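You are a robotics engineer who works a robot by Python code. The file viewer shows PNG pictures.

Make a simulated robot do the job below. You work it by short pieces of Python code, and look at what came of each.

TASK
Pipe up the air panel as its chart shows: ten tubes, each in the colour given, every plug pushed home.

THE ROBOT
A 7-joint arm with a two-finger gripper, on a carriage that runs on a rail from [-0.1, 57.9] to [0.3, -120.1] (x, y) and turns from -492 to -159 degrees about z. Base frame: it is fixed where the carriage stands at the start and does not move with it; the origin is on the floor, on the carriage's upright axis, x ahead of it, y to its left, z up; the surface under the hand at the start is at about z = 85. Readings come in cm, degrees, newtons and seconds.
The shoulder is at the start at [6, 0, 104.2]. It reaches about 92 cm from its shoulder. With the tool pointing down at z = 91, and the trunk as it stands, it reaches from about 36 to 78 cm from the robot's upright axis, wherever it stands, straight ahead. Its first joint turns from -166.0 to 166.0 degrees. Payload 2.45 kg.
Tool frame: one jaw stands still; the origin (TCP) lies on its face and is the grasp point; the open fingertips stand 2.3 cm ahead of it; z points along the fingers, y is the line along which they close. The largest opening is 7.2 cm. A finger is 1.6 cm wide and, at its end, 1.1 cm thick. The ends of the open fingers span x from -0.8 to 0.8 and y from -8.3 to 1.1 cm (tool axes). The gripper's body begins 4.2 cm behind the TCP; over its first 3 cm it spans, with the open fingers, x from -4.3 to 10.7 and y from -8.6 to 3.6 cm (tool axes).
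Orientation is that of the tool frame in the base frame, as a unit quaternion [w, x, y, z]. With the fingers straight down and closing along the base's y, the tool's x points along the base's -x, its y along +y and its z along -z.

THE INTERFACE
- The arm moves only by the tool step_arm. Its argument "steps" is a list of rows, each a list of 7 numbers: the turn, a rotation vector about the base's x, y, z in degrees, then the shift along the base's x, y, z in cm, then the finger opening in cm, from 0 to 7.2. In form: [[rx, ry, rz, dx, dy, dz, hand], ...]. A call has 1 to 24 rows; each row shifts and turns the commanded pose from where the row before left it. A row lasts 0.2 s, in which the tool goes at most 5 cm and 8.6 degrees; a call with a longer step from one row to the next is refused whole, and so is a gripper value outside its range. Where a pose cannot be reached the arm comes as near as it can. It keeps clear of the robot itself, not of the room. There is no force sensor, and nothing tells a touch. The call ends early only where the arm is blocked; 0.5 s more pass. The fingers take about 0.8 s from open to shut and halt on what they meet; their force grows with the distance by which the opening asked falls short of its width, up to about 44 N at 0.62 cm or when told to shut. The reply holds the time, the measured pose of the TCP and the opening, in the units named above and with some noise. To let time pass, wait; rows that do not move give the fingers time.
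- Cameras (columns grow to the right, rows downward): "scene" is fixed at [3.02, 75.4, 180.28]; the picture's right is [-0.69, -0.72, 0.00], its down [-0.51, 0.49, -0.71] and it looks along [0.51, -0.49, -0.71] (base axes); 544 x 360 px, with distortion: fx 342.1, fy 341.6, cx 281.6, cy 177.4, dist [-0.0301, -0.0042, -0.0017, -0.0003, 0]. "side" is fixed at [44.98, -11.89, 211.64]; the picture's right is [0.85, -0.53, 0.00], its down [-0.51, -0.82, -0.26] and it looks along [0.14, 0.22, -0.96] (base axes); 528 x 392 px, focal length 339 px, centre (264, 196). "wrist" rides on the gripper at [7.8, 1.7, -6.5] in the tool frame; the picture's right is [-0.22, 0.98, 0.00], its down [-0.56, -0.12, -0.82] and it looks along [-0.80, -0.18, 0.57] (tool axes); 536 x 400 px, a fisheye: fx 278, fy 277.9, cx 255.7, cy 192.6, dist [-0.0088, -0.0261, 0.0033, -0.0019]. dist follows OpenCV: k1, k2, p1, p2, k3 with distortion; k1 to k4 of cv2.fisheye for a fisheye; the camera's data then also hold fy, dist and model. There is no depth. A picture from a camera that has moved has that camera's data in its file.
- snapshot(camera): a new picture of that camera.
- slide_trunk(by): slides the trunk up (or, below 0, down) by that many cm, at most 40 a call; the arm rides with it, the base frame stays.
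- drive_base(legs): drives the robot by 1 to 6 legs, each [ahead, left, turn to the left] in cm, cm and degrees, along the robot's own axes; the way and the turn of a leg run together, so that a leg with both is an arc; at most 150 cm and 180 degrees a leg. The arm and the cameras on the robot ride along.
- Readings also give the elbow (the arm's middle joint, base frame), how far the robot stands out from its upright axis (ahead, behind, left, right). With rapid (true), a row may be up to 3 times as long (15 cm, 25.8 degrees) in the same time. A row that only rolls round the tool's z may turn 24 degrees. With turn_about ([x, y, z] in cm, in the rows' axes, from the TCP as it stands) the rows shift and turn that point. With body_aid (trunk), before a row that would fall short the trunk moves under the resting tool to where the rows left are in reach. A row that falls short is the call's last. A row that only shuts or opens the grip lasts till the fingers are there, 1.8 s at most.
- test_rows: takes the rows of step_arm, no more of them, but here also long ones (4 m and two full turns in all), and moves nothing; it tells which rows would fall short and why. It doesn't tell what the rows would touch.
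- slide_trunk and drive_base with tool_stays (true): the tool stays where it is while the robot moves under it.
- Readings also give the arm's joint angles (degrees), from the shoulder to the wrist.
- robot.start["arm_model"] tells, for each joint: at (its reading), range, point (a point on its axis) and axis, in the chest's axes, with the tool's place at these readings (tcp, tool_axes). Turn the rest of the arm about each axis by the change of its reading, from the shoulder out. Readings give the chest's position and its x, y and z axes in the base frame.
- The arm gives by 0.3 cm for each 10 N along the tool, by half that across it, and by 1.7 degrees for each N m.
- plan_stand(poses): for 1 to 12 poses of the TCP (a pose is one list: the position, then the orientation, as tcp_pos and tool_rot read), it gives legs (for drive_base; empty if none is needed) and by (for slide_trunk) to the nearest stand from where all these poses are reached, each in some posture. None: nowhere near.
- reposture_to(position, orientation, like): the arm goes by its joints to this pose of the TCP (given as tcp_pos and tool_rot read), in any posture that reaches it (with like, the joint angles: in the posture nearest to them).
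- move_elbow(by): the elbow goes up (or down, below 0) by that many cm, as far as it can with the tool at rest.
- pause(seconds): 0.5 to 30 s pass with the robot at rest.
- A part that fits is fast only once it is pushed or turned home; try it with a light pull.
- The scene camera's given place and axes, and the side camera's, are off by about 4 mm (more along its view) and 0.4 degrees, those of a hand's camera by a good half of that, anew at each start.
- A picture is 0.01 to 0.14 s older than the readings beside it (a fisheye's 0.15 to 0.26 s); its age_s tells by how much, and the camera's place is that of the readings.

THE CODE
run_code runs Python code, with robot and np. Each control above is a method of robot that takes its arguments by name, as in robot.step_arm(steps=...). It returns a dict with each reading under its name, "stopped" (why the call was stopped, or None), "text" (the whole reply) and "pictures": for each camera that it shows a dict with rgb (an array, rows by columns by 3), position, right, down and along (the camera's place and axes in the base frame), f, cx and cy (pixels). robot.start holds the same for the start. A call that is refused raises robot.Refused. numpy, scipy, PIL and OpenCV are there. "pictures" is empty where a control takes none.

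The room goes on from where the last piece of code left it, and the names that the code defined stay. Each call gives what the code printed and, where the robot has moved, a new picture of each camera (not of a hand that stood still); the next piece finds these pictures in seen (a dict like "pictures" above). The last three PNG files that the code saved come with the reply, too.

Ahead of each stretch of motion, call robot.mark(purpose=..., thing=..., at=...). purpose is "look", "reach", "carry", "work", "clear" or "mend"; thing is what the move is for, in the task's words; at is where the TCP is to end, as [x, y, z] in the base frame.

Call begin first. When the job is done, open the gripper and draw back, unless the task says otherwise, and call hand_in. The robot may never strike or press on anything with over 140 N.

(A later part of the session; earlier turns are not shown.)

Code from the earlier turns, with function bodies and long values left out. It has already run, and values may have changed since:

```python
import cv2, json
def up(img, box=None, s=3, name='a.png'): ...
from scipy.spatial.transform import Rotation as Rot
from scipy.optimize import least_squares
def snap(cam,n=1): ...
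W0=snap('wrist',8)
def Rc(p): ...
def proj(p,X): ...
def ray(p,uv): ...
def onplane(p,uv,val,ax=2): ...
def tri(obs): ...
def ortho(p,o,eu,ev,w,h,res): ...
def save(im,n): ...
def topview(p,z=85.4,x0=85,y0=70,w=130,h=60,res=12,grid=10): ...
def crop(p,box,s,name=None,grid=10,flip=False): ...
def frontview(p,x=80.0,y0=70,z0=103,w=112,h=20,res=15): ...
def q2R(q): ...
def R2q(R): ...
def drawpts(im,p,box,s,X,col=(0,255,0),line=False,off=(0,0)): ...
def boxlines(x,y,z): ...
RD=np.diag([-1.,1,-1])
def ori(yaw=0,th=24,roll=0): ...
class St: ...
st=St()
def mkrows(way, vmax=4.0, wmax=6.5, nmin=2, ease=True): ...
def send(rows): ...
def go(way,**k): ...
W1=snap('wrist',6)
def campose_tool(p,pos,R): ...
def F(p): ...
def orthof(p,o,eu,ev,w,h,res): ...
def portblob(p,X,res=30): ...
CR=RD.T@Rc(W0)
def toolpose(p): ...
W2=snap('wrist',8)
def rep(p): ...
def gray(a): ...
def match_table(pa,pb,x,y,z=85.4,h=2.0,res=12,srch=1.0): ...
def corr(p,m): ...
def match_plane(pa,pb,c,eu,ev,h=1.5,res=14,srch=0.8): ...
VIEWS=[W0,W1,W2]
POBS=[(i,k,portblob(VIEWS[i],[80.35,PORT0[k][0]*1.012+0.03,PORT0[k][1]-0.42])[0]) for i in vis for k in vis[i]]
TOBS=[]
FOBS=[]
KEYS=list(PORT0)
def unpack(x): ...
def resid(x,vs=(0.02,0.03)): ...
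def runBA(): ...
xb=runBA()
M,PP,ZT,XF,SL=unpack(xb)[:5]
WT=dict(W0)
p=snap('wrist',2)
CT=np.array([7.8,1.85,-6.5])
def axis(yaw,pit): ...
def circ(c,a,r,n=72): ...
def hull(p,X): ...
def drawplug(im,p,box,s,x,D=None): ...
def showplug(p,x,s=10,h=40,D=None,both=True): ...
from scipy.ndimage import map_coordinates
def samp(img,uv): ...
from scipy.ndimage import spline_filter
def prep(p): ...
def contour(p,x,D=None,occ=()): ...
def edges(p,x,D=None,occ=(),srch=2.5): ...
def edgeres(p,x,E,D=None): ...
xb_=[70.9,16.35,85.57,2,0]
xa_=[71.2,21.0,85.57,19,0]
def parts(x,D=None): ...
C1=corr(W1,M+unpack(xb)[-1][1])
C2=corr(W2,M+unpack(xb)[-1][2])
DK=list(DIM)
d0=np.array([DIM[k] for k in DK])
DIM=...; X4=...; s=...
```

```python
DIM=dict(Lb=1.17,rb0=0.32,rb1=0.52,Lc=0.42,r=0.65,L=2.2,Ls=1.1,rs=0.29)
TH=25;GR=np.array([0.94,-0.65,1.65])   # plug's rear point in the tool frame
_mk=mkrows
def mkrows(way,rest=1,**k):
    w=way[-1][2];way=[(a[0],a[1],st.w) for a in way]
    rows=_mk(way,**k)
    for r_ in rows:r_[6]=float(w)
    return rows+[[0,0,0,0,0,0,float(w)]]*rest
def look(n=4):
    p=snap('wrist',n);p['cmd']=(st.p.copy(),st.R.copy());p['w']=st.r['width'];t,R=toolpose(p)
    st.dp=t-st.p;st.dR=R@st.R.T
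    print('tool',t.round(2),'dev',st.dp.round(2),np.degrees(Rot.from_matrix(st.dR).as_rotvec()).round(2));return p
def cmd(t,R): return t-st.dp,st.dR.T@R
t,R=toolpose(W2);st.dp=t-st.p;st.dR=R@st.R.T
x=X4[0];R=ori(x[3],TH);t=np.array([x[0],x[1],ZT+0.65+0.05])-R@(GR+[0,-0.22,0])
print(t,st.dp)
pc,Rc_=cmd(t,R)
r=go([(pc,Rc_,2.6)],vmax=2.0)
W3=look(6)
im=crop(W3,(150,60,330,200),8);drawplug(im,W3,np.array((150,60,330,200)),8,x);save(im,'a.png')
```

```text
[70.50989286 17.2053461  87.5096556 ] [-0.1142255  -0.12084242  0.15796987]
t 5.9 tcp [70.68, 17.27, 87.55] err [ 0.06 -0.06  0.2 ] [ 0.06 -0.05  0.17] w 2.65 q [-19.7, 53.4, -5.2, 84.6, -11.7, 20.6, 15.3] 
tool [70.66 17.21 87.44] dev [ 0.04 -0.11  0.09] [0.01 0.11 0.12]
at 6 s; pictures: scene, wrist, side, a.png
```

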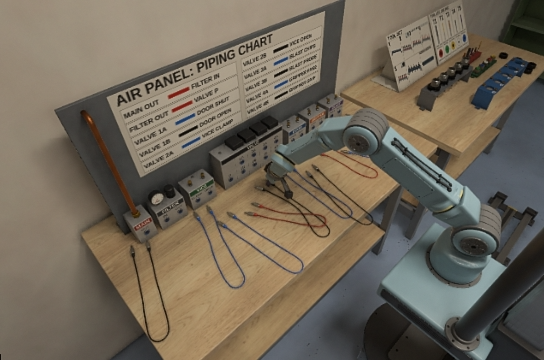

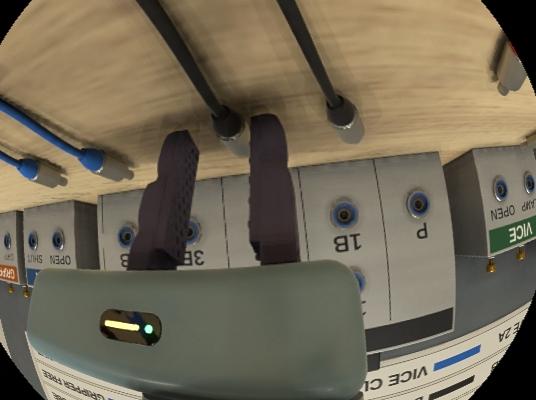

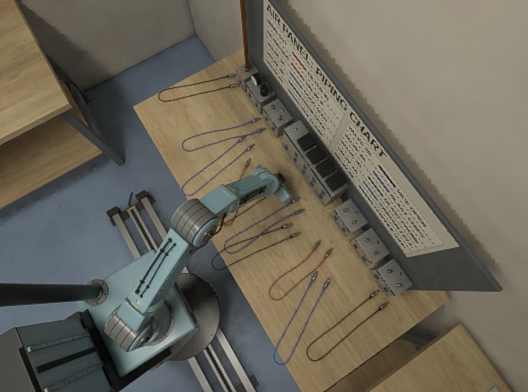

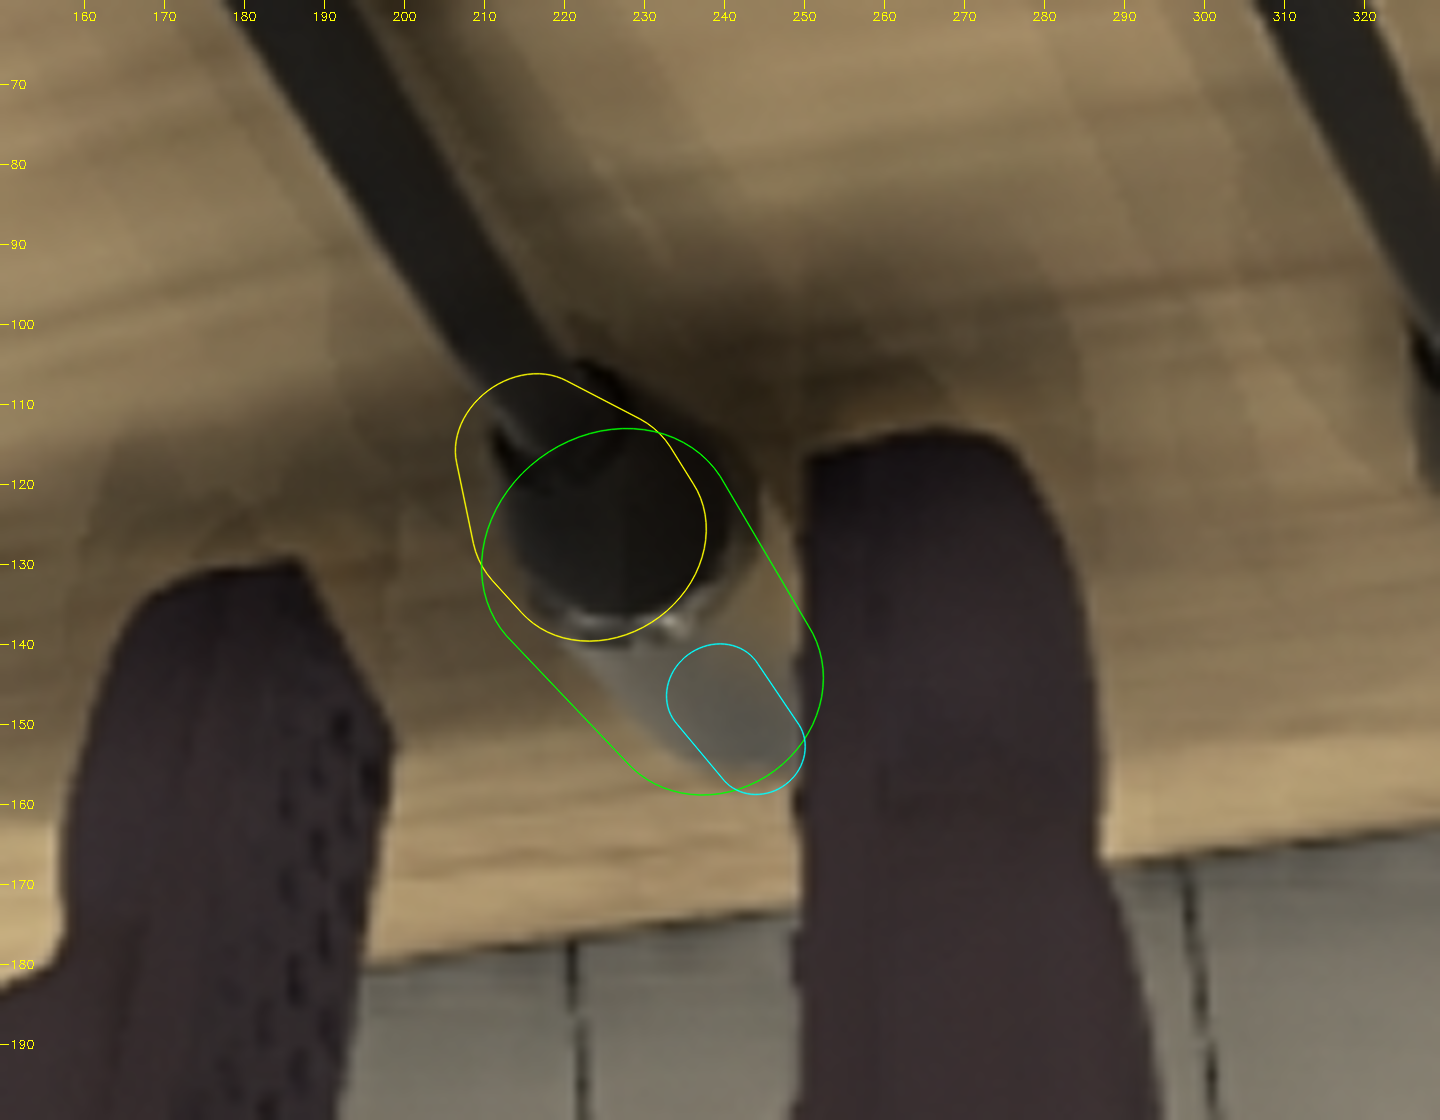

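```python
VIEWS.append(W3)
for k in ['VOPEN','P','1B','DOPEN','DSHUT','GRIP']:
    uv,rad=portblob(W3,PP[k]);print(k,rad.round(2),(uv-proj(W3,PP[k])[0]).round(2));POBS.append((3,k,uv))
for (y,z) in [(40.2,92.9),(-7.4,93),(28.1,90.8),(22.1,90.8),(37.6,90.8),(-10.2,90.8)]:
    c=[XF+SL*y,y,z];a=match_plane(W2,W3,c,[0,-1,0],[0,0,-1],h=.8,res=20,srch=.6)
    print(c,a and (a[0],(a[1]-c).round(2)))
    if a and a[0]>.8:FOBS.append((c,[(2,proj(W2,c)[0]),(3,proj(W3,a[1])[0])]))
for (x_,y) in [(72,25.5),(77,26),(77,12),(77,1),(74,28),(68,25),(68,12.5),(70,12.5)]:
    c=[x_,y,ZT];a=match_plane(W2,W3,c,[0,-1,0],[-1,0,0]);print(c,a and (a[0],(a[1]-c).round(2)))
    if a and a[0]>.8:TOBS.append((c,[(2,proj(W2,c)[0]),(3,proj(W3,a[1])[0])]))
resid.__defaults__=((0.08,0.12),)
xb=runBA();M,PP,ZT,XF,SL=unpack(xb)[:5]
for i,p in enumerate(VIEWS):
    c=corr(p,M+unpack(xb)[-1][i]);t,R=toolpose(c);print(t.round(2),(t-toolpose(p)[0]).round(2))
print(st.p)
```

```text
VOPEN 0.84 [-0.51 -2.56]
P 0.84 [ 0.22 -2.58]
1B 0.85 [ 1.14 -2.55]
DOPEN 0.84 [ 1.64 -0.42]
DSHUT 0.85 [ 1.49 -0.28]
GRIP 0.85 [ 1.07 -0.04]
[np.float64(80.41049356742901), 40.2, 92.9] (np.float32(0.9395883), array([ 0.  , -0.01, -0.27]))
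[np.float64(80.67171045680932), -7.4, 93] (np.float32(0.278408), array([ 0.  , -0.49, -0.08]))
[np.float64(80.47689533972947), 28.1, 90.8] (np.float32(0.94552416), array([ 0.  ,  0.07, -0.21]))
[np.float64(80.50982183839085), 22.1, 90.8] (np.float32(0.94782186), array([ 0.  ,  0.12, -0.19]))
[np.float64(80.42476171684895), 37.6, 90.8] (np.float32(0.96296537), array([ 0.  ,  0.01, -0.24]))
[np.float64(80.68707615618465), -10.2, 90.8] (np.float32(0.85118836), array([ 0.  ,  0.3 , -0.09]))
[72, 25.5, np.float64(84.91698658468606)] (np.float32(0.93470424), array([-0.28, -0.14,  0.  ]))
[77, 26, np.float64(84.91698658468606)] (np.float32(0.85226214), array([-0.43, -0.14,  0.  ]))
[77, 12, np.float64(84.91698658468606)] (np.float32(0.17590581), array([-0.27,  0.63,  0.  ]))
[77, 1, np.float64(84.91698658468606)] None
[74, 28, np.float64(84.91698658468606)] (np.float32(0.9485507), array([-0.35, -0.27,  0.  ]))
[68, 25, np.float64(84.91698658468606)] None
[68, 12.5, np.float64(84.91698658468606)] (np.float32(0.20812327), array([-0.09,  0.24,  0.  ]))
[70, 12.5, np.float64(84.91698658468606)] None
rms 0.39161931136853173
[-2.0000e-03 -1.3000e-02 -0.0000e+00  6.6000e-02 -3.0000e-03  8.5000e-02
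  8.0452e+01 -4.0000e-03  8.8824e+01  9.3845e+01  8.4800e+01  8.0769e+01]
[0.2   0.197 0.19  0.161 0.158 0.103 0.21  0.003 0.222 0.214 0.226 0.209]
[[ 0.026  0.022 -0.004 -0.059  0.012 -0.   ]
 [-0.08  -0.039 -0.011  0.086  0.01  -0.038]
 [ 0.092 -0.049  0.094  0.011 -0.004 -0.041]
 [-0.031  0.071 -0.056 -0.013 -0.019  0.152]]
[ 41.25 -10.35 128.56] [0.01 0.03 0.01]
[ 54.66   2.39 111.08] [-0.06 -0.07 -0.07]
[68.46 17.43 93.06] [ 0.09  0.08 -0.08]
[70.61 17.18 87.5 ] [-0.05 -0.03  0.05]
[70.62411836 17.32618852 87.35168573]
at 6 s; pictures: none, as the robot has not moved
```

```python
r=send([[0,0,0,0,-0.04,-0.16,2.6],[0,0,0,0,0,0,0.0]])
W4=look(4)
im=crop(W4,(170,70,320,190),8);save(im,'a.png')
```

```text
t 6.7 tcp [70.63, 17.19, 87.51] err [ 0.01 -0.1   0.32] [ 0.06 -0.05  0.17] w 1.19 q [-19.7, 53.4, -5.3, 84.8, -11.7, 20.4, 15.4] 
tool [70.51 17.07 87.37] dev [-0.11 -0.21  0.17] [0.   0.09 0.07]
at 7 s; pictures: scene, wrist, side, a.png
```

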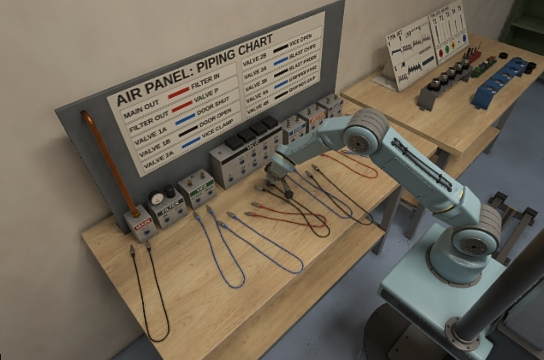

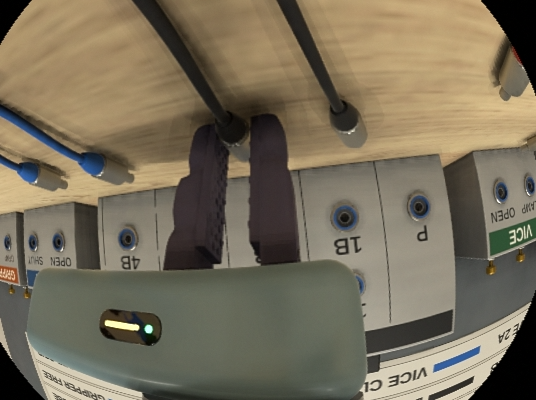

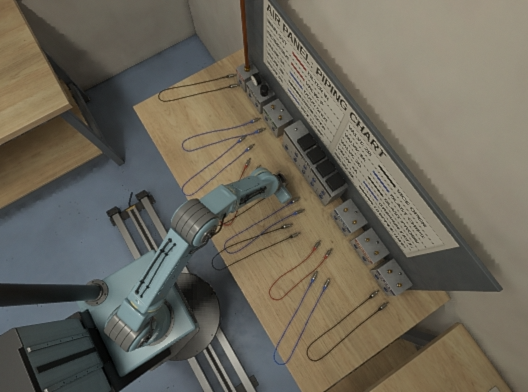

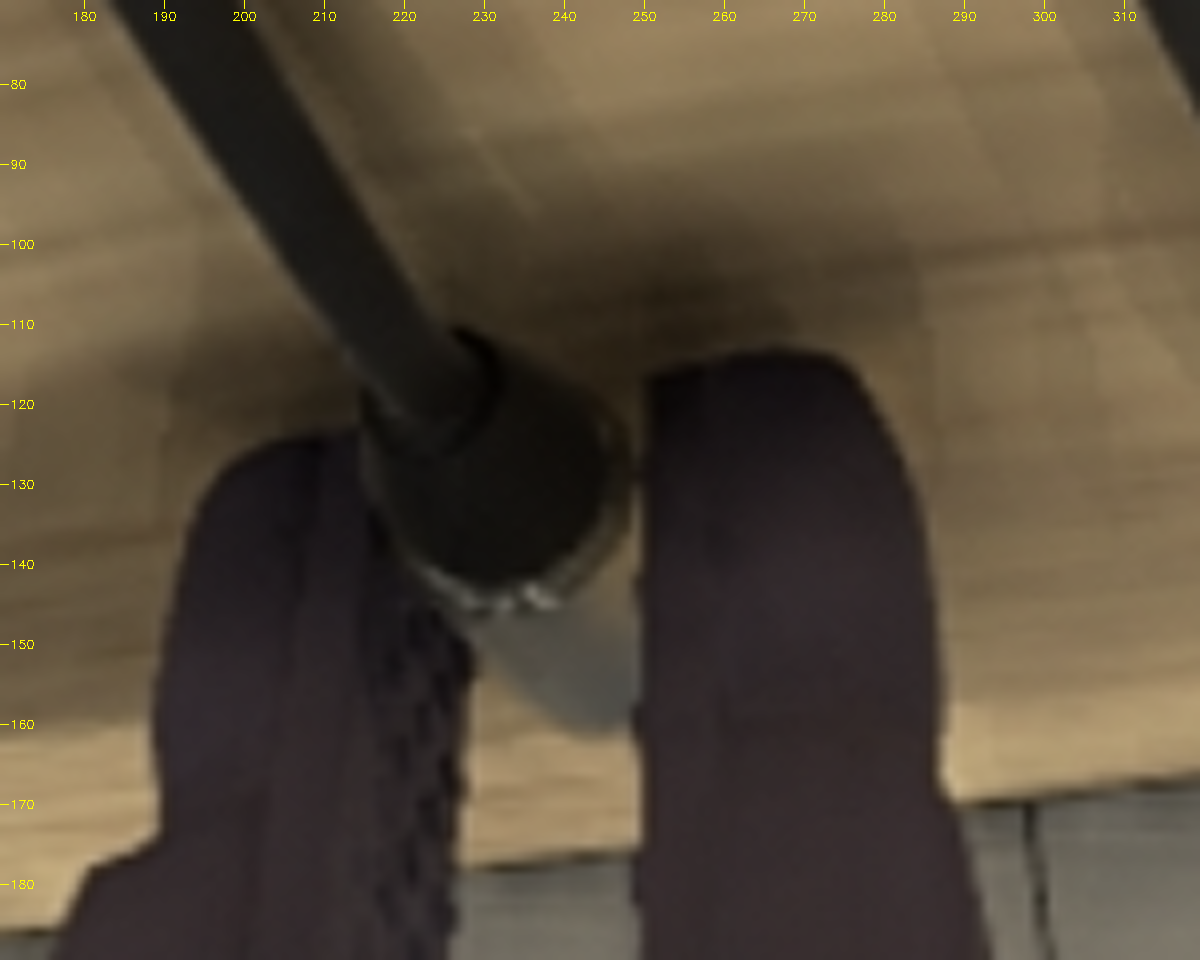

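```python
YAW=0.2
def tcp_for(rear,R,g=None): return np.array(rear)-R@(GR if g is None else g)
R=ori(YAW,TH);pt=PP['DOPEN'];pre=tcp_for(pt-[5.1,0,0],R)
st.dp=np.array([0,-0.12,0.17]);st.dR=np.eye(3)
robot.mark(purpose='carry',thing='black tube, plug into DOOR OPEN',at=list(map(float,tcp_for(pt-[2.2,0,0],R))))
p0=st.p.copy();pe=pre-st.dp
way=[(p0+[-0.5,-0.5,4],st.R,0),(np.array([70.8,12.5,96.5]),ori(1.5,TH),0),(np.array([71.5,5,98]),ori(1,TH),0),(np.array([72.8,-1.5,95.5]),R,0),(pe+[-1.3,0.2,0.9],R,0),(pe,R,0)]
r=go(way,vmax=3.2)
W5=look(6)
crop(W5,(110,60,400,230),6,'a.png')
```

```text
t 9.6 tcp [75.56, -4.19, 90.82] err [0.04 0.02 0.27] [-0.02 -0.18 -0.09] w 1.13 q [6.6, 53.4, 4.8, 77.2, -11.9, 28.2, -8.0] 
tool [75.54 -4.22 90.81] dev [ 0.02 -0.01  0.27] [-0.19 -0.07 -0.08]
at 10 s; pictures: scene, wrist, side, a.png
```

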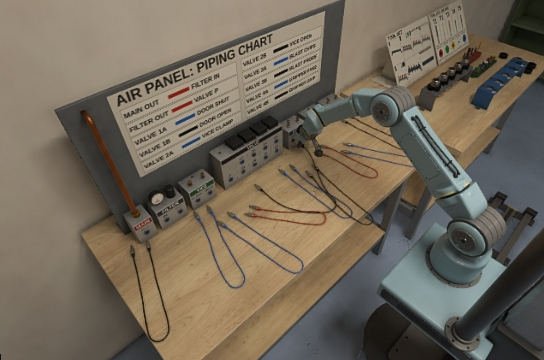

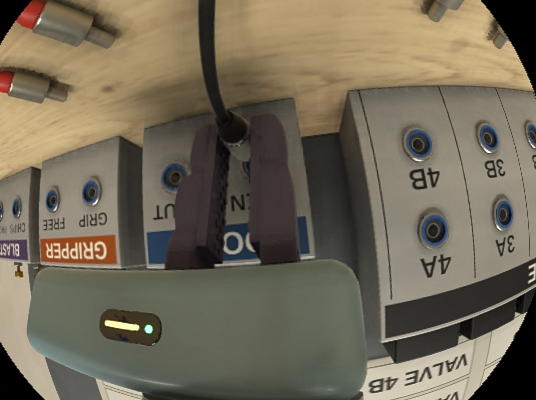

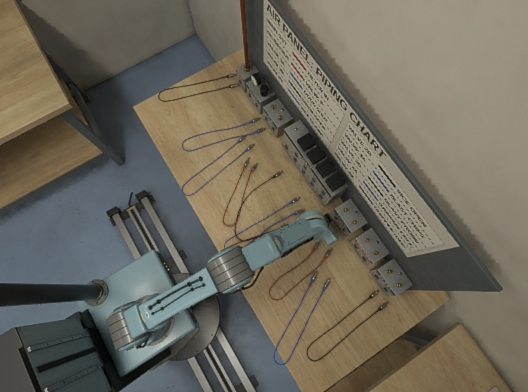

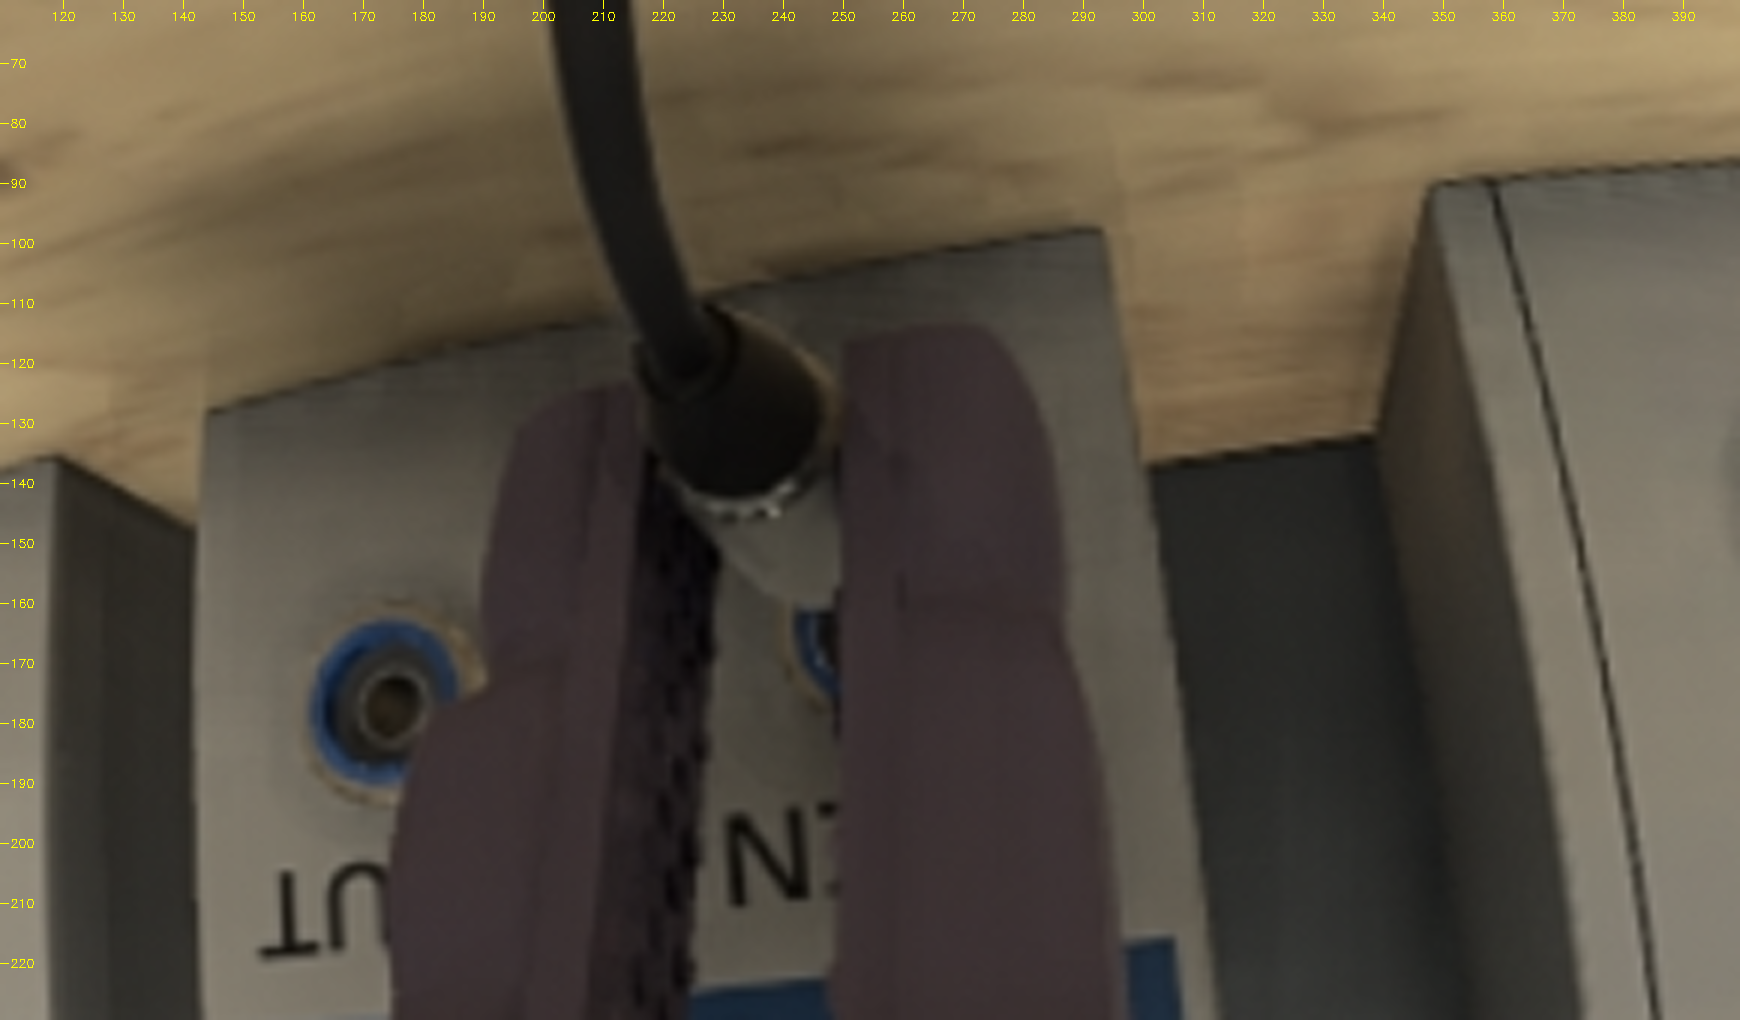

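```python
RR,RT=0.85,0.12
def fingermask(p):
    # finger and body outlines in the wrist picture
    w=p.get('w',7.2);m=np.zeros((400,536),np.uint8)
    def box(y0,y1,y2):
        X=[[x,y,z] for x in(-.85,.85) for z,ys in((2.35,(y0,y1)),(0,(y0,y2)),(-4.2,(y0,y2))) for y in ys]
        for za,zb in((2.35,0),(0,-4.2)):
            Y=np.array([x for x in X if x[2] in(za,zb)]);cv2.fillConvexPoly(m,hull(WT,Y).round().astype(np.int32),1)
    box(-0.03,1.25,1.55);box(-w+0.03,-w-1.25,-w-1.55)
    cv2.fillConvexPoly(m,np.array([[24,266],[340,256],[368,290],[372,400],[24,400]]),1)
    m=cv2.dilate(m,np.ones((3,3),np.uint8))
    yy,xx=np.mgrid[:400,:536];m[np.hypot(xx-255.7,yy-192.6)>284]=1;m[:2]=1;m[:,:2]=1;m[:,-2:]=1
    return m
def ringpts(X,r,th): return np.vstack([circ(X,np.array([1.,0,0]),r,96),circ(X+[th,0,0],np.array([1.,0,0]),r,96)])
def ringedges(p,X,mask,srch):
    U=proj(p,ringpts(X,RR,RT));a=np.linspace(0,2*np.pi,40,endpoint=False);n=np.stack([np.cos(a),np.sin(a)],1);q=U[(U@n.T).argmax(0)]
    if q.min()<0 or q[:,0].max()>535 or q[:,1].max()>399:return None
    t=np.arange(-srch,srch+.01,.125);uv=q[:,None]+t[None,:,None]*n[:,None];img=prep(p)
    A=samp(img,uv-.6*n[:,None]);B=samp(img,uv+.6*n[:,None]);sc=(A[...,2]-A[...,0])-(B[...,2]-B[...,0])
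    i=sc.argmax(1);j=np.arange(len(i));e=q+t[i][:,None]*n;ii=e.round().astype(int).clip(0,[535,399])
    inner=samp(img,e-1.0*n);ok=(i>0)&(i<len(t)-1)&(sc[j,i]>8)&(mask[ii[:,1],ii[:,0]]==0)&(inner[:,2]-inner[:,0]>8)
    return e[ok],n[ok]
def ringfit(p,X,mask,free=False,srch=(3,1.5),nmin=20):
    X=np.array(X,float);v=np.r_[X[1:],RR]
    for sr in srch:
        o=ringedges(p,np.r_[X[0],v[:2]],mask,sr)
        if o is None or len(o[0])<nmin*.6:return None
        e,n=o;f=lambda v:np.r_[(proj(p,ringpts(np.r_[X[0],v[:2]],v[2],RT))@n.T).max(0)-(e*n).sum(1),(v[2]-RR)*(0.1 if free else 30)]
        s=least_squares(f,v,loss='soft_l1',f_scale=.2);v=s.x
    if len(e)<nmin:return None
    return proj(p,np.r_[X[0],v[:2]])[0],len(e),np.std(s.fun),v[2]
VIEWS+= [W4,W5];W0['w']=7.2;W1['w']=4.5;W2['w']=3.2
for i in (2,3,5):
    p=VIEWS[i];m=fingermask(p)
    for k in KEYS:
        o=ringfit(p,PP[k],m,True)
        if o:print(i,k,(o[0]-proj(p,PP[k])[0]).round(2),o[1],o[2].round(2),o[3].round(3))
save(np.hstack([crop(W5,(390,115,450,175),14),crop(W5,(62,160,122,220),14)]),'a.png')
im=W5['rgb'].copy();im[fingermask(W5)>0]//=2;save(cv2.resize(im,None,fx=2,fy=2),'b.png')
```

```text
2 CLAMP [0.21 0.4 ] 40 0.14 0.812
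2 VOPEN [0.11 0.46] 40 0.19 0.833
2 P [-0.32  0.74] 40 0.15 0.844
2 1B [-0.72  0.82] 40 0.12 0.852
2 3B [-1.02  1.01] 26 0.16 0.835
2 1A [-0.66  1.2 ] 40 0.12 0.863
2 3A [-1.32  1.23] 40 0.12 0.866
2 DOPEN [-0.97  1.09] 40 0.19 0.83
2 DSHUT [-0.83  1.02] 36 0.16 0.805
2 GRIP [-0.92  0.87] 36 0.14 0.79
2 FREE [-0.93  1.  ] 38 0.22 0.777
3 CLAMP [-0.1  -1.52] 36 0.2 0.823
3 VOPEN [-0.06 -1.6 ] 40 0.19 0.834
3 P [ 0.31 -1.38] 40 0.13 0.839
3 1B [ 0.43 -1.17] 40 0.09 0.857
3 4B [1.05 0.07] 23 0.1 0.856
3 DOPEN [0.68 0.46] 40 0.2 0.827
3 DSHUT [0.7  0.63] 40 0.22 0.823
3 GRIP [0.47 0.7 ] 40 0.2 0.803
5 3B [1.78 1.68] 40 0.25 0.834
5 4B [2.81 2.14] 40 0.13 0.838
5 3A [1.7  1.75] 40 0.16 0.842
5 4A [2.72 2.39] 40 0.1 0.846
5 DSHUT [1.88 3.11] 21 0.09 0.843
5 GRIP [0.67 3.07] 40 0.24 0.831
5 FREE [-0.07  3.17] 40 0.18 0.818
5 CHIPS [0.09 2.83] 40 0.19 0.808
at 10 s; pictures: a.png, b.png
```

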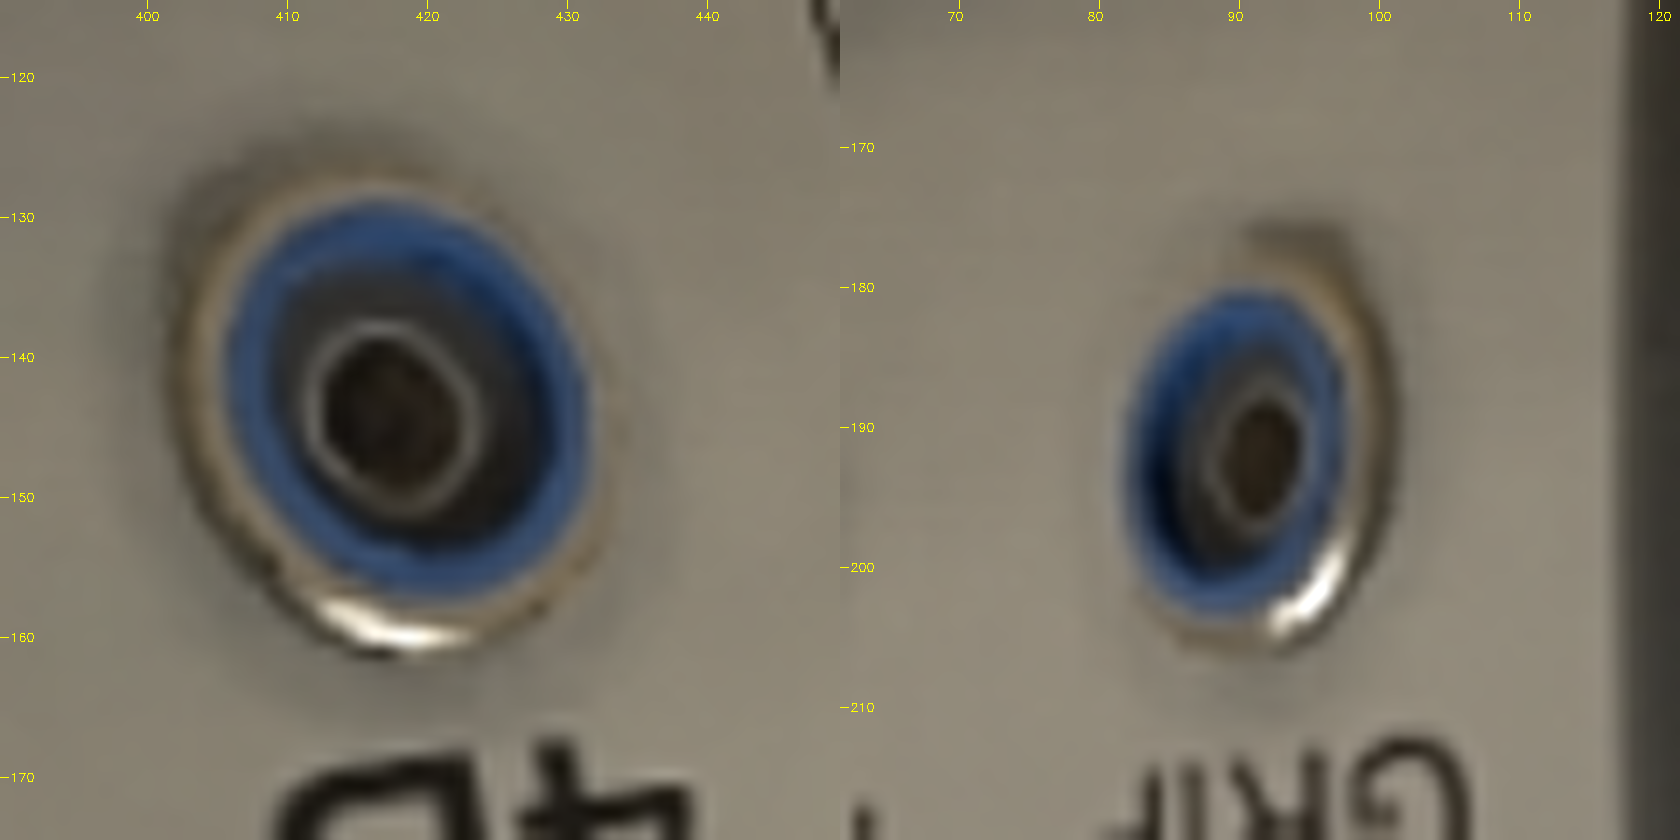

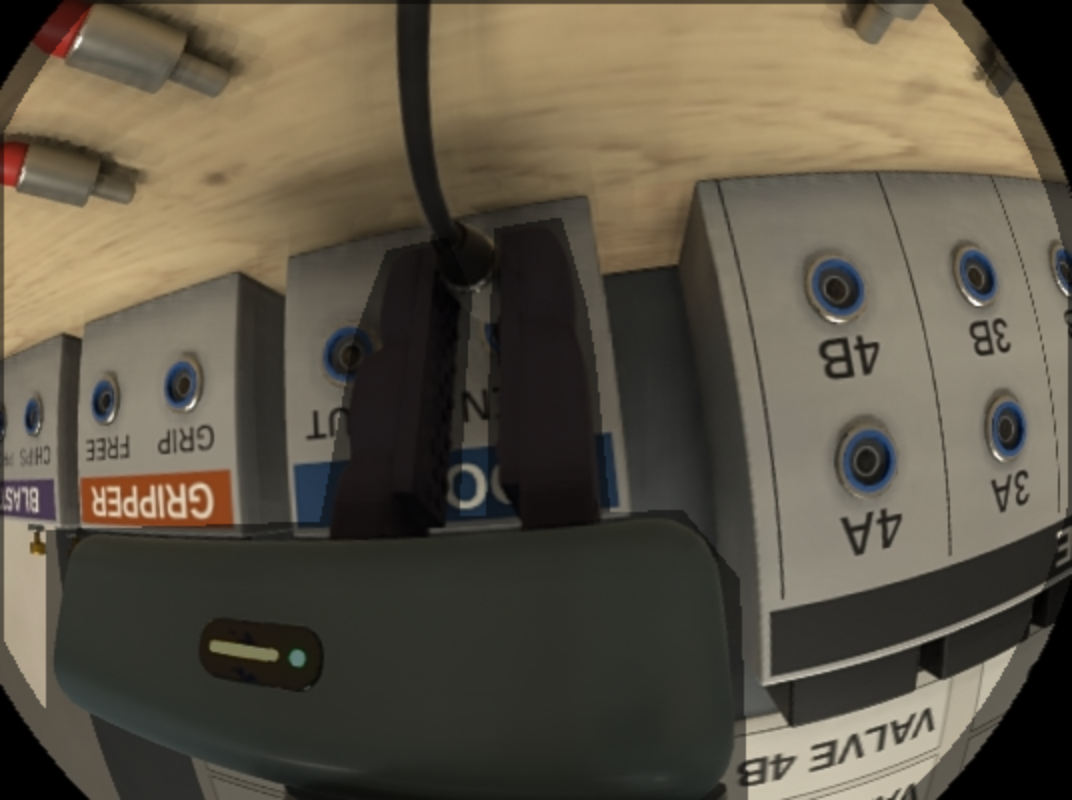

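```python
RR,RT=0.85,0.03
POBS=[o for o in POBS if o[0]<2]
def addview(p,i,verbose=False,skip=()):
    m=fingermask(p);n=0
    for k in KEYS:
        if k in skip or np.linalg.norm(PP[k]-p['position'])>42:continue
        o=ringfit(p,PP[k],m,srch=(4.5,2,1.5))
        if o and o[2]<0.35:
            POBS.append((i,k,o[0]));n+=1
            if verbose:print(k,(o[0]-proj(p,PP[k])[0]).round(1),o[1],round(o[2],2),end='; ')
    return n
for i in range(2,6):print(addview(VIEWS[i],i))
def resid(x,vs=(0.07,0.11)):
    m,PP,zt,xf,sl,T,Fp,V=unpack(x);C=[corr(p,m+v) for p,v in zip(VIEWS,V)]
    e=[m[:3]/0.05,m[3:]/0.25,V[:,:3].ravel()/vs[0],V[:,3:].ravel()/vs[1]]
    for i,c in enumerate(C):
        o=[a for a in POBS if a[0]==i]
        if o:e.append((proj(c,[PP[a[1]] for a in o])-[a[2] for a in o]).ravel()/(0.3 if i<2 else 0.15))
        o=[([*t,zt],uv) for (c_,oo),t in zip(TOBS,T) for j,uv in oo if j==i]
        if o:e.append((proj(c,[a[0] for a in o])-[a[1] for a in o]).ravel()/0.4)
        o=[([xf+sl*t[0],*t],uv) for (c_,oo),t in zip(FOBS,Fp) for j,uv in oo if j==i]
        if o:e.append((proj(c,[a[0] for a in o])-[a[1] for a in o]).ravel()/0.3)
    return np.concatenate(e)
np.set_printoptions(suppress=True,linewidth=200)
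xb=runBA();M,PP,ZT,XF,SL=unpack(xb)[:5]
print({k:round(float(PP[k][1]),2) for k in PP})
C4=corr(W4,M+unpack(xb)[-1][4]);C5=corr(W5,M+unpack(xb)[-1][5])
def camtool(c):
    # tool pose of a localised camera
    R=Rc(c)@(CR@Rot.from_rotvec(np.radians(M[3:])).as_matrix()).T;return c['position']-R@CT,R
def maskpolys(p):
    cs,_=cv2.findContours(cv2.erode(fingermask(p),np.ones((3,3),np.uint8))[60:260,120:320].copy(),cv2.RETR_EXTERNAL,cv2.CHAIN_APPROX_SIMPLE);return [c[:,0]+[120,60] for c in cs]
def inhand(c,g0,pit0=0,sg=(0.15,0.03,0.15,0.7,3),tab=None):
    # plug in the grip: rear point in the tool frame, yaw and pitch against the tool's nominal plug axis
    t,R=camtool(c)
    def X(v):
        a=R@Rot.from_euler('y',TH,degrees=True).as_matrix()@RD.T@axis(v[3],v[4]) if False else R@(ori(0,TH).T@axis(v[3],v[4]))
        return np.r_[t+R@v[:3],np.degrees(np.arctan2(a[1],a[0])),np.degrees(np.arcsin(a[2]))]
    v0=np.r_[g0,0,pit0];v=v0.copy();occ=maskpolys(c)
    for sr in (4,2.5,1.5,1.5):
        x=X(v);E=edges(c,x,srch=sr);E=[e for e in E if e[0]=='boot' and e[1][0]>219 or e[0]=='body' and 229<e[1][0]<248 and e[1][1]>proj(c,x[:3])[0][1]+16]
        f=lambda v:np.r_[edgeres(c,X(v),E)/0.3,(v-v0)/sg,[] if tab is None else [(X(v)[2]-tab)/0.02]]
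        s=least_squares(f,v,loss='soft_l1');v=s.x
    return v,X(v),E
def showE(c,x,E,box=(200,95,270,175),s=11):
    box=np.array(box);im=crop(c,box,s);im=np.clip(255*(im/255.)**0.6,0,255).astype(np.uint8);drawplug(im,c,box,s,x)
    for e in E:cv2.circle(im,tuple(((e[1]-box[:2]+.5)*s).astype(int).tolist()),2,(255,0,0),-1)
    return im
g0=np.array([0.94,-0.6,1.65])
v4,x4,E4=inhand(C4,g0,tab=ZT+0.65);v5,x5,E5=inhand(C5,v4[:3]);print(v4.round(2),x4.round(2));print(v5.round(2),x5.round(2))
save(np.hstack([showE(C4,x4,E4),showE(C5,x5,E5)]),'a.png')
print(PP['DOPEN'],camtool(C5)[0]-st.p)
```

```text
9
8
8
8
rms 0.42339428962558967
[ 0.001  0.002  0.003  0.062  0.024  0.153 80.407 -0.003 88.909 93.921 84.884 80.704]
[0.05  0.05  0.05  0.121 0.128 0.073 0.079 0.003 0.088 0.084 0.088 0.083]
[[ 0.034  0.011  0.014 -0.05   0.017 -0.03 ]
 [-0.07  -0.031 -0.02   0.081  0.004 -0.073]
 [ 0.078 -0.006  0.043 -0.004 -0.004 -0.077]
 [-0.033  0.121 -0.096 -0.044 -0.023  0.098]
 [ 0.082  0.021  0.022 -0.011  0.03   0.038]
 [-0.09  -0.086  0.009  0.054 -0.019  0.087]]
{'MAIN': 62.53, 'FIN': 55.31, 'FOUT': 49.96, 'CLAMP': 42.69, 'VOPEN': 37.48, 'P': 28.07, '1B': 22.06, '2B': 16.24, '3B': 10.43, '4B': 4.62, '1A': 22.05, '2A': 16.24, '3A': 10.43, '4A': 4.62, 'DOPEN': -4.9, 'DSHUT': -10.14, 'GRIP': -17.45, 'FREE': -22.67, 'CHIPS': -30.0, 'PROBE': -35.24}
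[ 0.79 -0.62  1.64  0.48  0.54] [70.56 16.53 85.57  3.21  0.72]
[ 0.81 -0.6   1.62  0.9   1.05] [75.47 -4.9  88.9   1.    1.08]
[80.42272216 -4.90467711 88.90929476] [-0.003135   -0.09014877  0.16474689]
at 10 s; pictures: a.png
```

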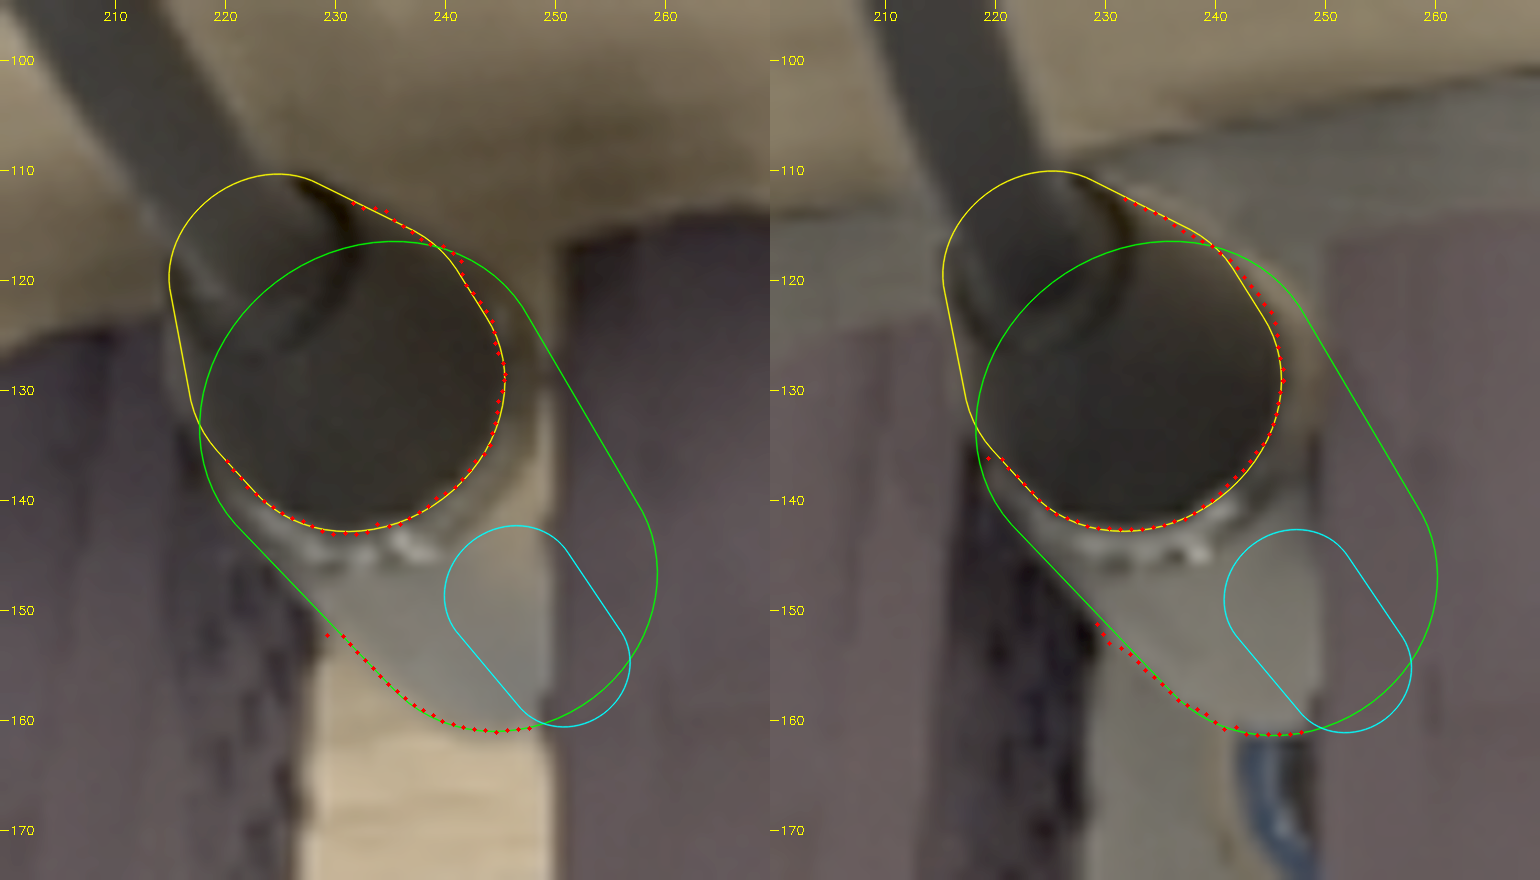

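```python
def locate(p,skip=(),verbose=True):
    # camera pose from the ports seen, with the reported pose as prior
    m=fingermask(p);c=corr(p,M);o=[]
    for k in KEYS:
        if k in skip or np.linalg.norm(PP[k]-p['position'])>45:continue
        a=ringfit(c,PP[k],m,srch=(5,2,1.5))
        if a and a[2]<0.35:o.append((k,a[0],a[1]))
    p['pobs']=o
    if not o:print('no ports');return c
    X=np.array([PP[a[0]] for a in o]);U=np.array([a[1] for a in o]);w=np.array([[0.2 if a[2]>32 else 0.35] for a in o])
    s=least_squares(lambda v:np.r_[((proj(corr(p,M+v),X)-U)/w).ravel(),v[:3]/0.07,v[3:]/0.11],np.zeros(6),loss='soft_l1')
    c=corr(p,M+s.x);e=proj(c,X)-U
    st.dp=camtool(c)[0]-st.p;st.dR=camtool(c)[1]@st.R.T
    if verbose:print('ports',[a[0] for a in o],'maxres',np.abs(e).max().round(2),'corr',s.x.round(2),'dev',st.dp.round(2),np.degrees(Rot.from_matrix(st.dR).as_rotvec()).round(2))
    return c
robot.mark(purpose='work',thing='black tube, push plug home in DOOR OPEN',at=[78.5,-4.3,90.6])
r=send([[0,0,0,0.7,-0.04,-0.04,0],[0,0,0,0.75,0,0,0],[0,0,0,0.5,0,0,0],[0,0,0,0.5,0,0,0],[0,0,0,0.4,0,0,0],[0,0,0,0,0,0,0]])
W6=look(4);C6=locate(W6,skip=['DOPEN'])
v6,x6,E6=inhand(C6,v5[:3]);print(v6.round(2),x6.round(2))
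save(np.hstack([showE(C6,x6,E6)]),'a.png')
```

```text
t 11.1 tcp [77.62, -4.24, 90.63] err [-0.75  0.01  0.12] [ 0.07  1.57 -0.54] w 1.13 q [6.0, 57.0, 4.4, 69.1, -13.2, 35.5, -9.9] 
tool [77.28 -4.25 90.56] dev [-1.09 -0.01  0.05] [ 0.08  1.61 -0.65]
ports ['3B', '4B', '3A', '4A', 'DSHUT', 'GRIP', 'FREE', 'CHIPS'] maxres 0.18 corr [-0.06  0.01  0.2  -0.03  0.1  -0.05] dev [-0.9  -0.09  0.02] [ 0.05  1.57 -0.55]
[ 0.81 -0.6   1.63  0.59  1.29] [77.37 -4.93 88.71  0.24 -0.28]
at 11 s; pictures: scene, wrist, side, a.png
```

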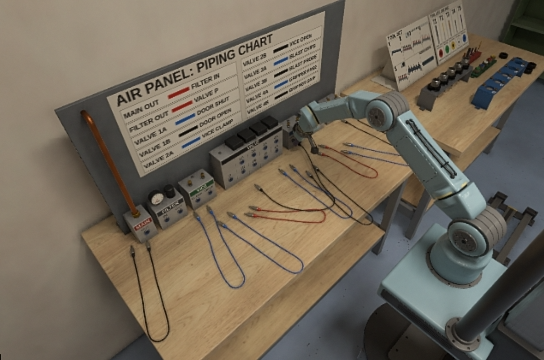

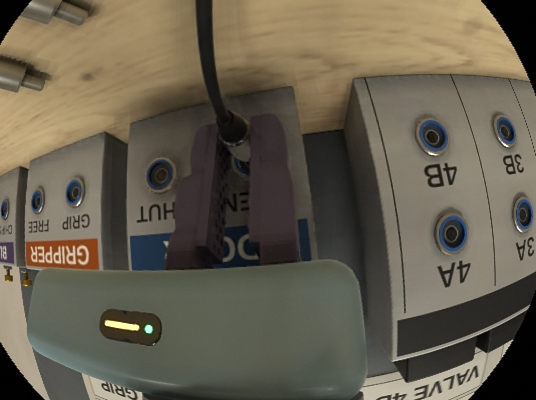

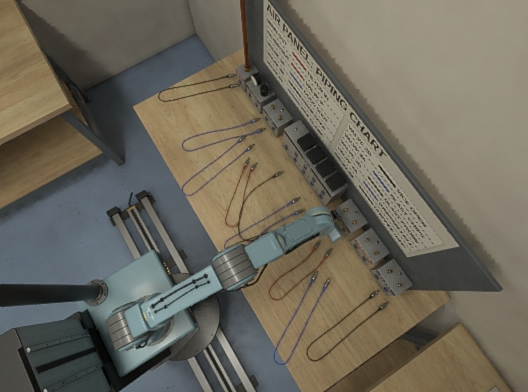

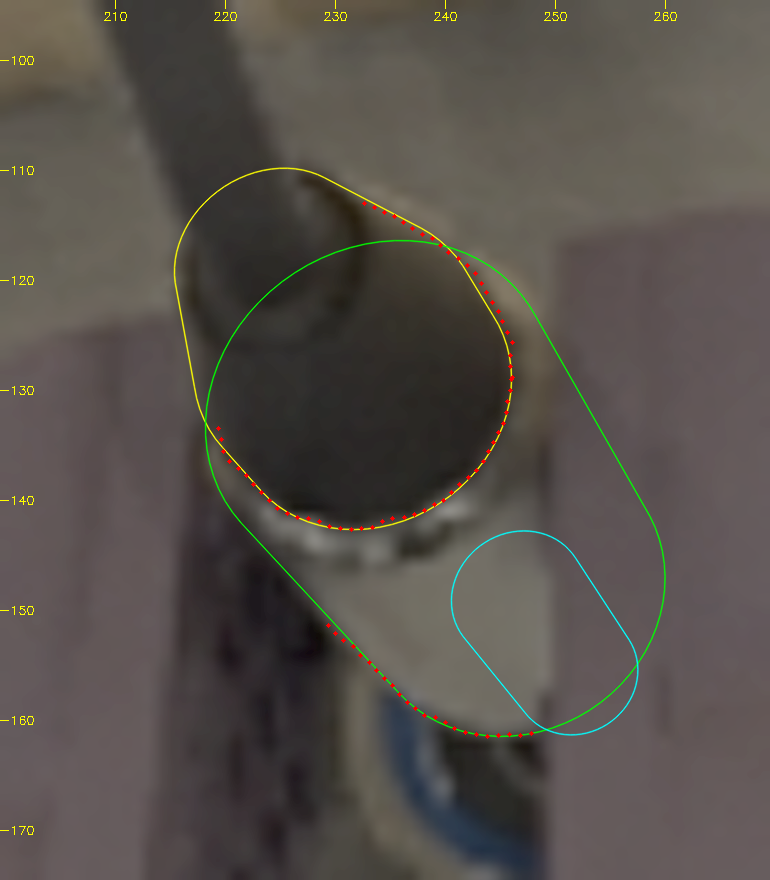

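```python
robot.mark(purpose='mend',thing='black tube, line the plug up with DOOR OPEN again',at=[77.3,-4.3,90.7])
r=send([[0,0,0,-0.6,0,0.0,0],[0,0,0,-0.6,0,0.1,0],[0,0,0,0,0,0,0]])
W7=look(4);C7=locate(W7,skip=['DOPEN'])
v7,x7,E7=inhand(C7,v5[:3]);print(v7.round(2),x7.round(2))
def tip(x):return x[:3]+3.3*axis(x[3],x[4])
print('tip-port',(tip(x7)-PP['DOPEN']).round(2))
def drawport(im,c,X,box,s):
    for r_,dx in((RR,0),(0.33,0.25)):
        h=((proj(c,circ(X+[dx,0,0],np.array([1.,0,0]),r_))-box[:2]+.5)*s*16).astype(np.int32);cv2.polylines(im,[h],True,(255,0,255),1,cv2.LINE_AA,4)
box=np.array((200,100,270,185));im=showE(C7,x7,E7,box);drawport(im,C7,PP['DOPEN'],box,11);im2=showE(C6,x6,E6,box);drawport(im2,C6,PP['DOPEN'],box,11)
save(np.hstack([im,im2]),'a.png')
box=np.array((400,105,470,170));im=crop(C7,box,12);drawport(im,C7,PP['4B'],box,12)
box=np.array((125,140,195,205));im2=crop(C7,box,12);drawport(im2,C7,PP['DSHUT'],box,12);save(np.hstack([im,im2]),'b.png')
```

```text
t 12.0 tcp [77.24, -4.31, 90.76] err [ 0.07 -0.06  0.15] [-0.14 -0.18 -0.11] w 1.13 q [6.3, 55.9, 4.7, 71.8, -12.5, 31.7, -9.2] 
tool [77.39 -4.39 90.67] dev [ 0.22 -0.15  0.06] [-0.18 -0.09 -0.06]
ports ['3B', '4B', '3A', '4A', 'DSHUT', 'GRIP', 'FREE'] maxres 0.15 corr [ 0.05  0.01 -0.01 -0.02  0.02  0.04] dev [ 0.22 -0.09  0.08] [-0.14 -0.12 -0.05]
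[ 0.83 -0.59  1.6   0.38  1.09] [77.33 -4.93 88.88  0.53  1.21]
tip-port [0.21 0.01 0.04]
at 12 s; pictures: scene, wrist, side, a.png, b.png
```

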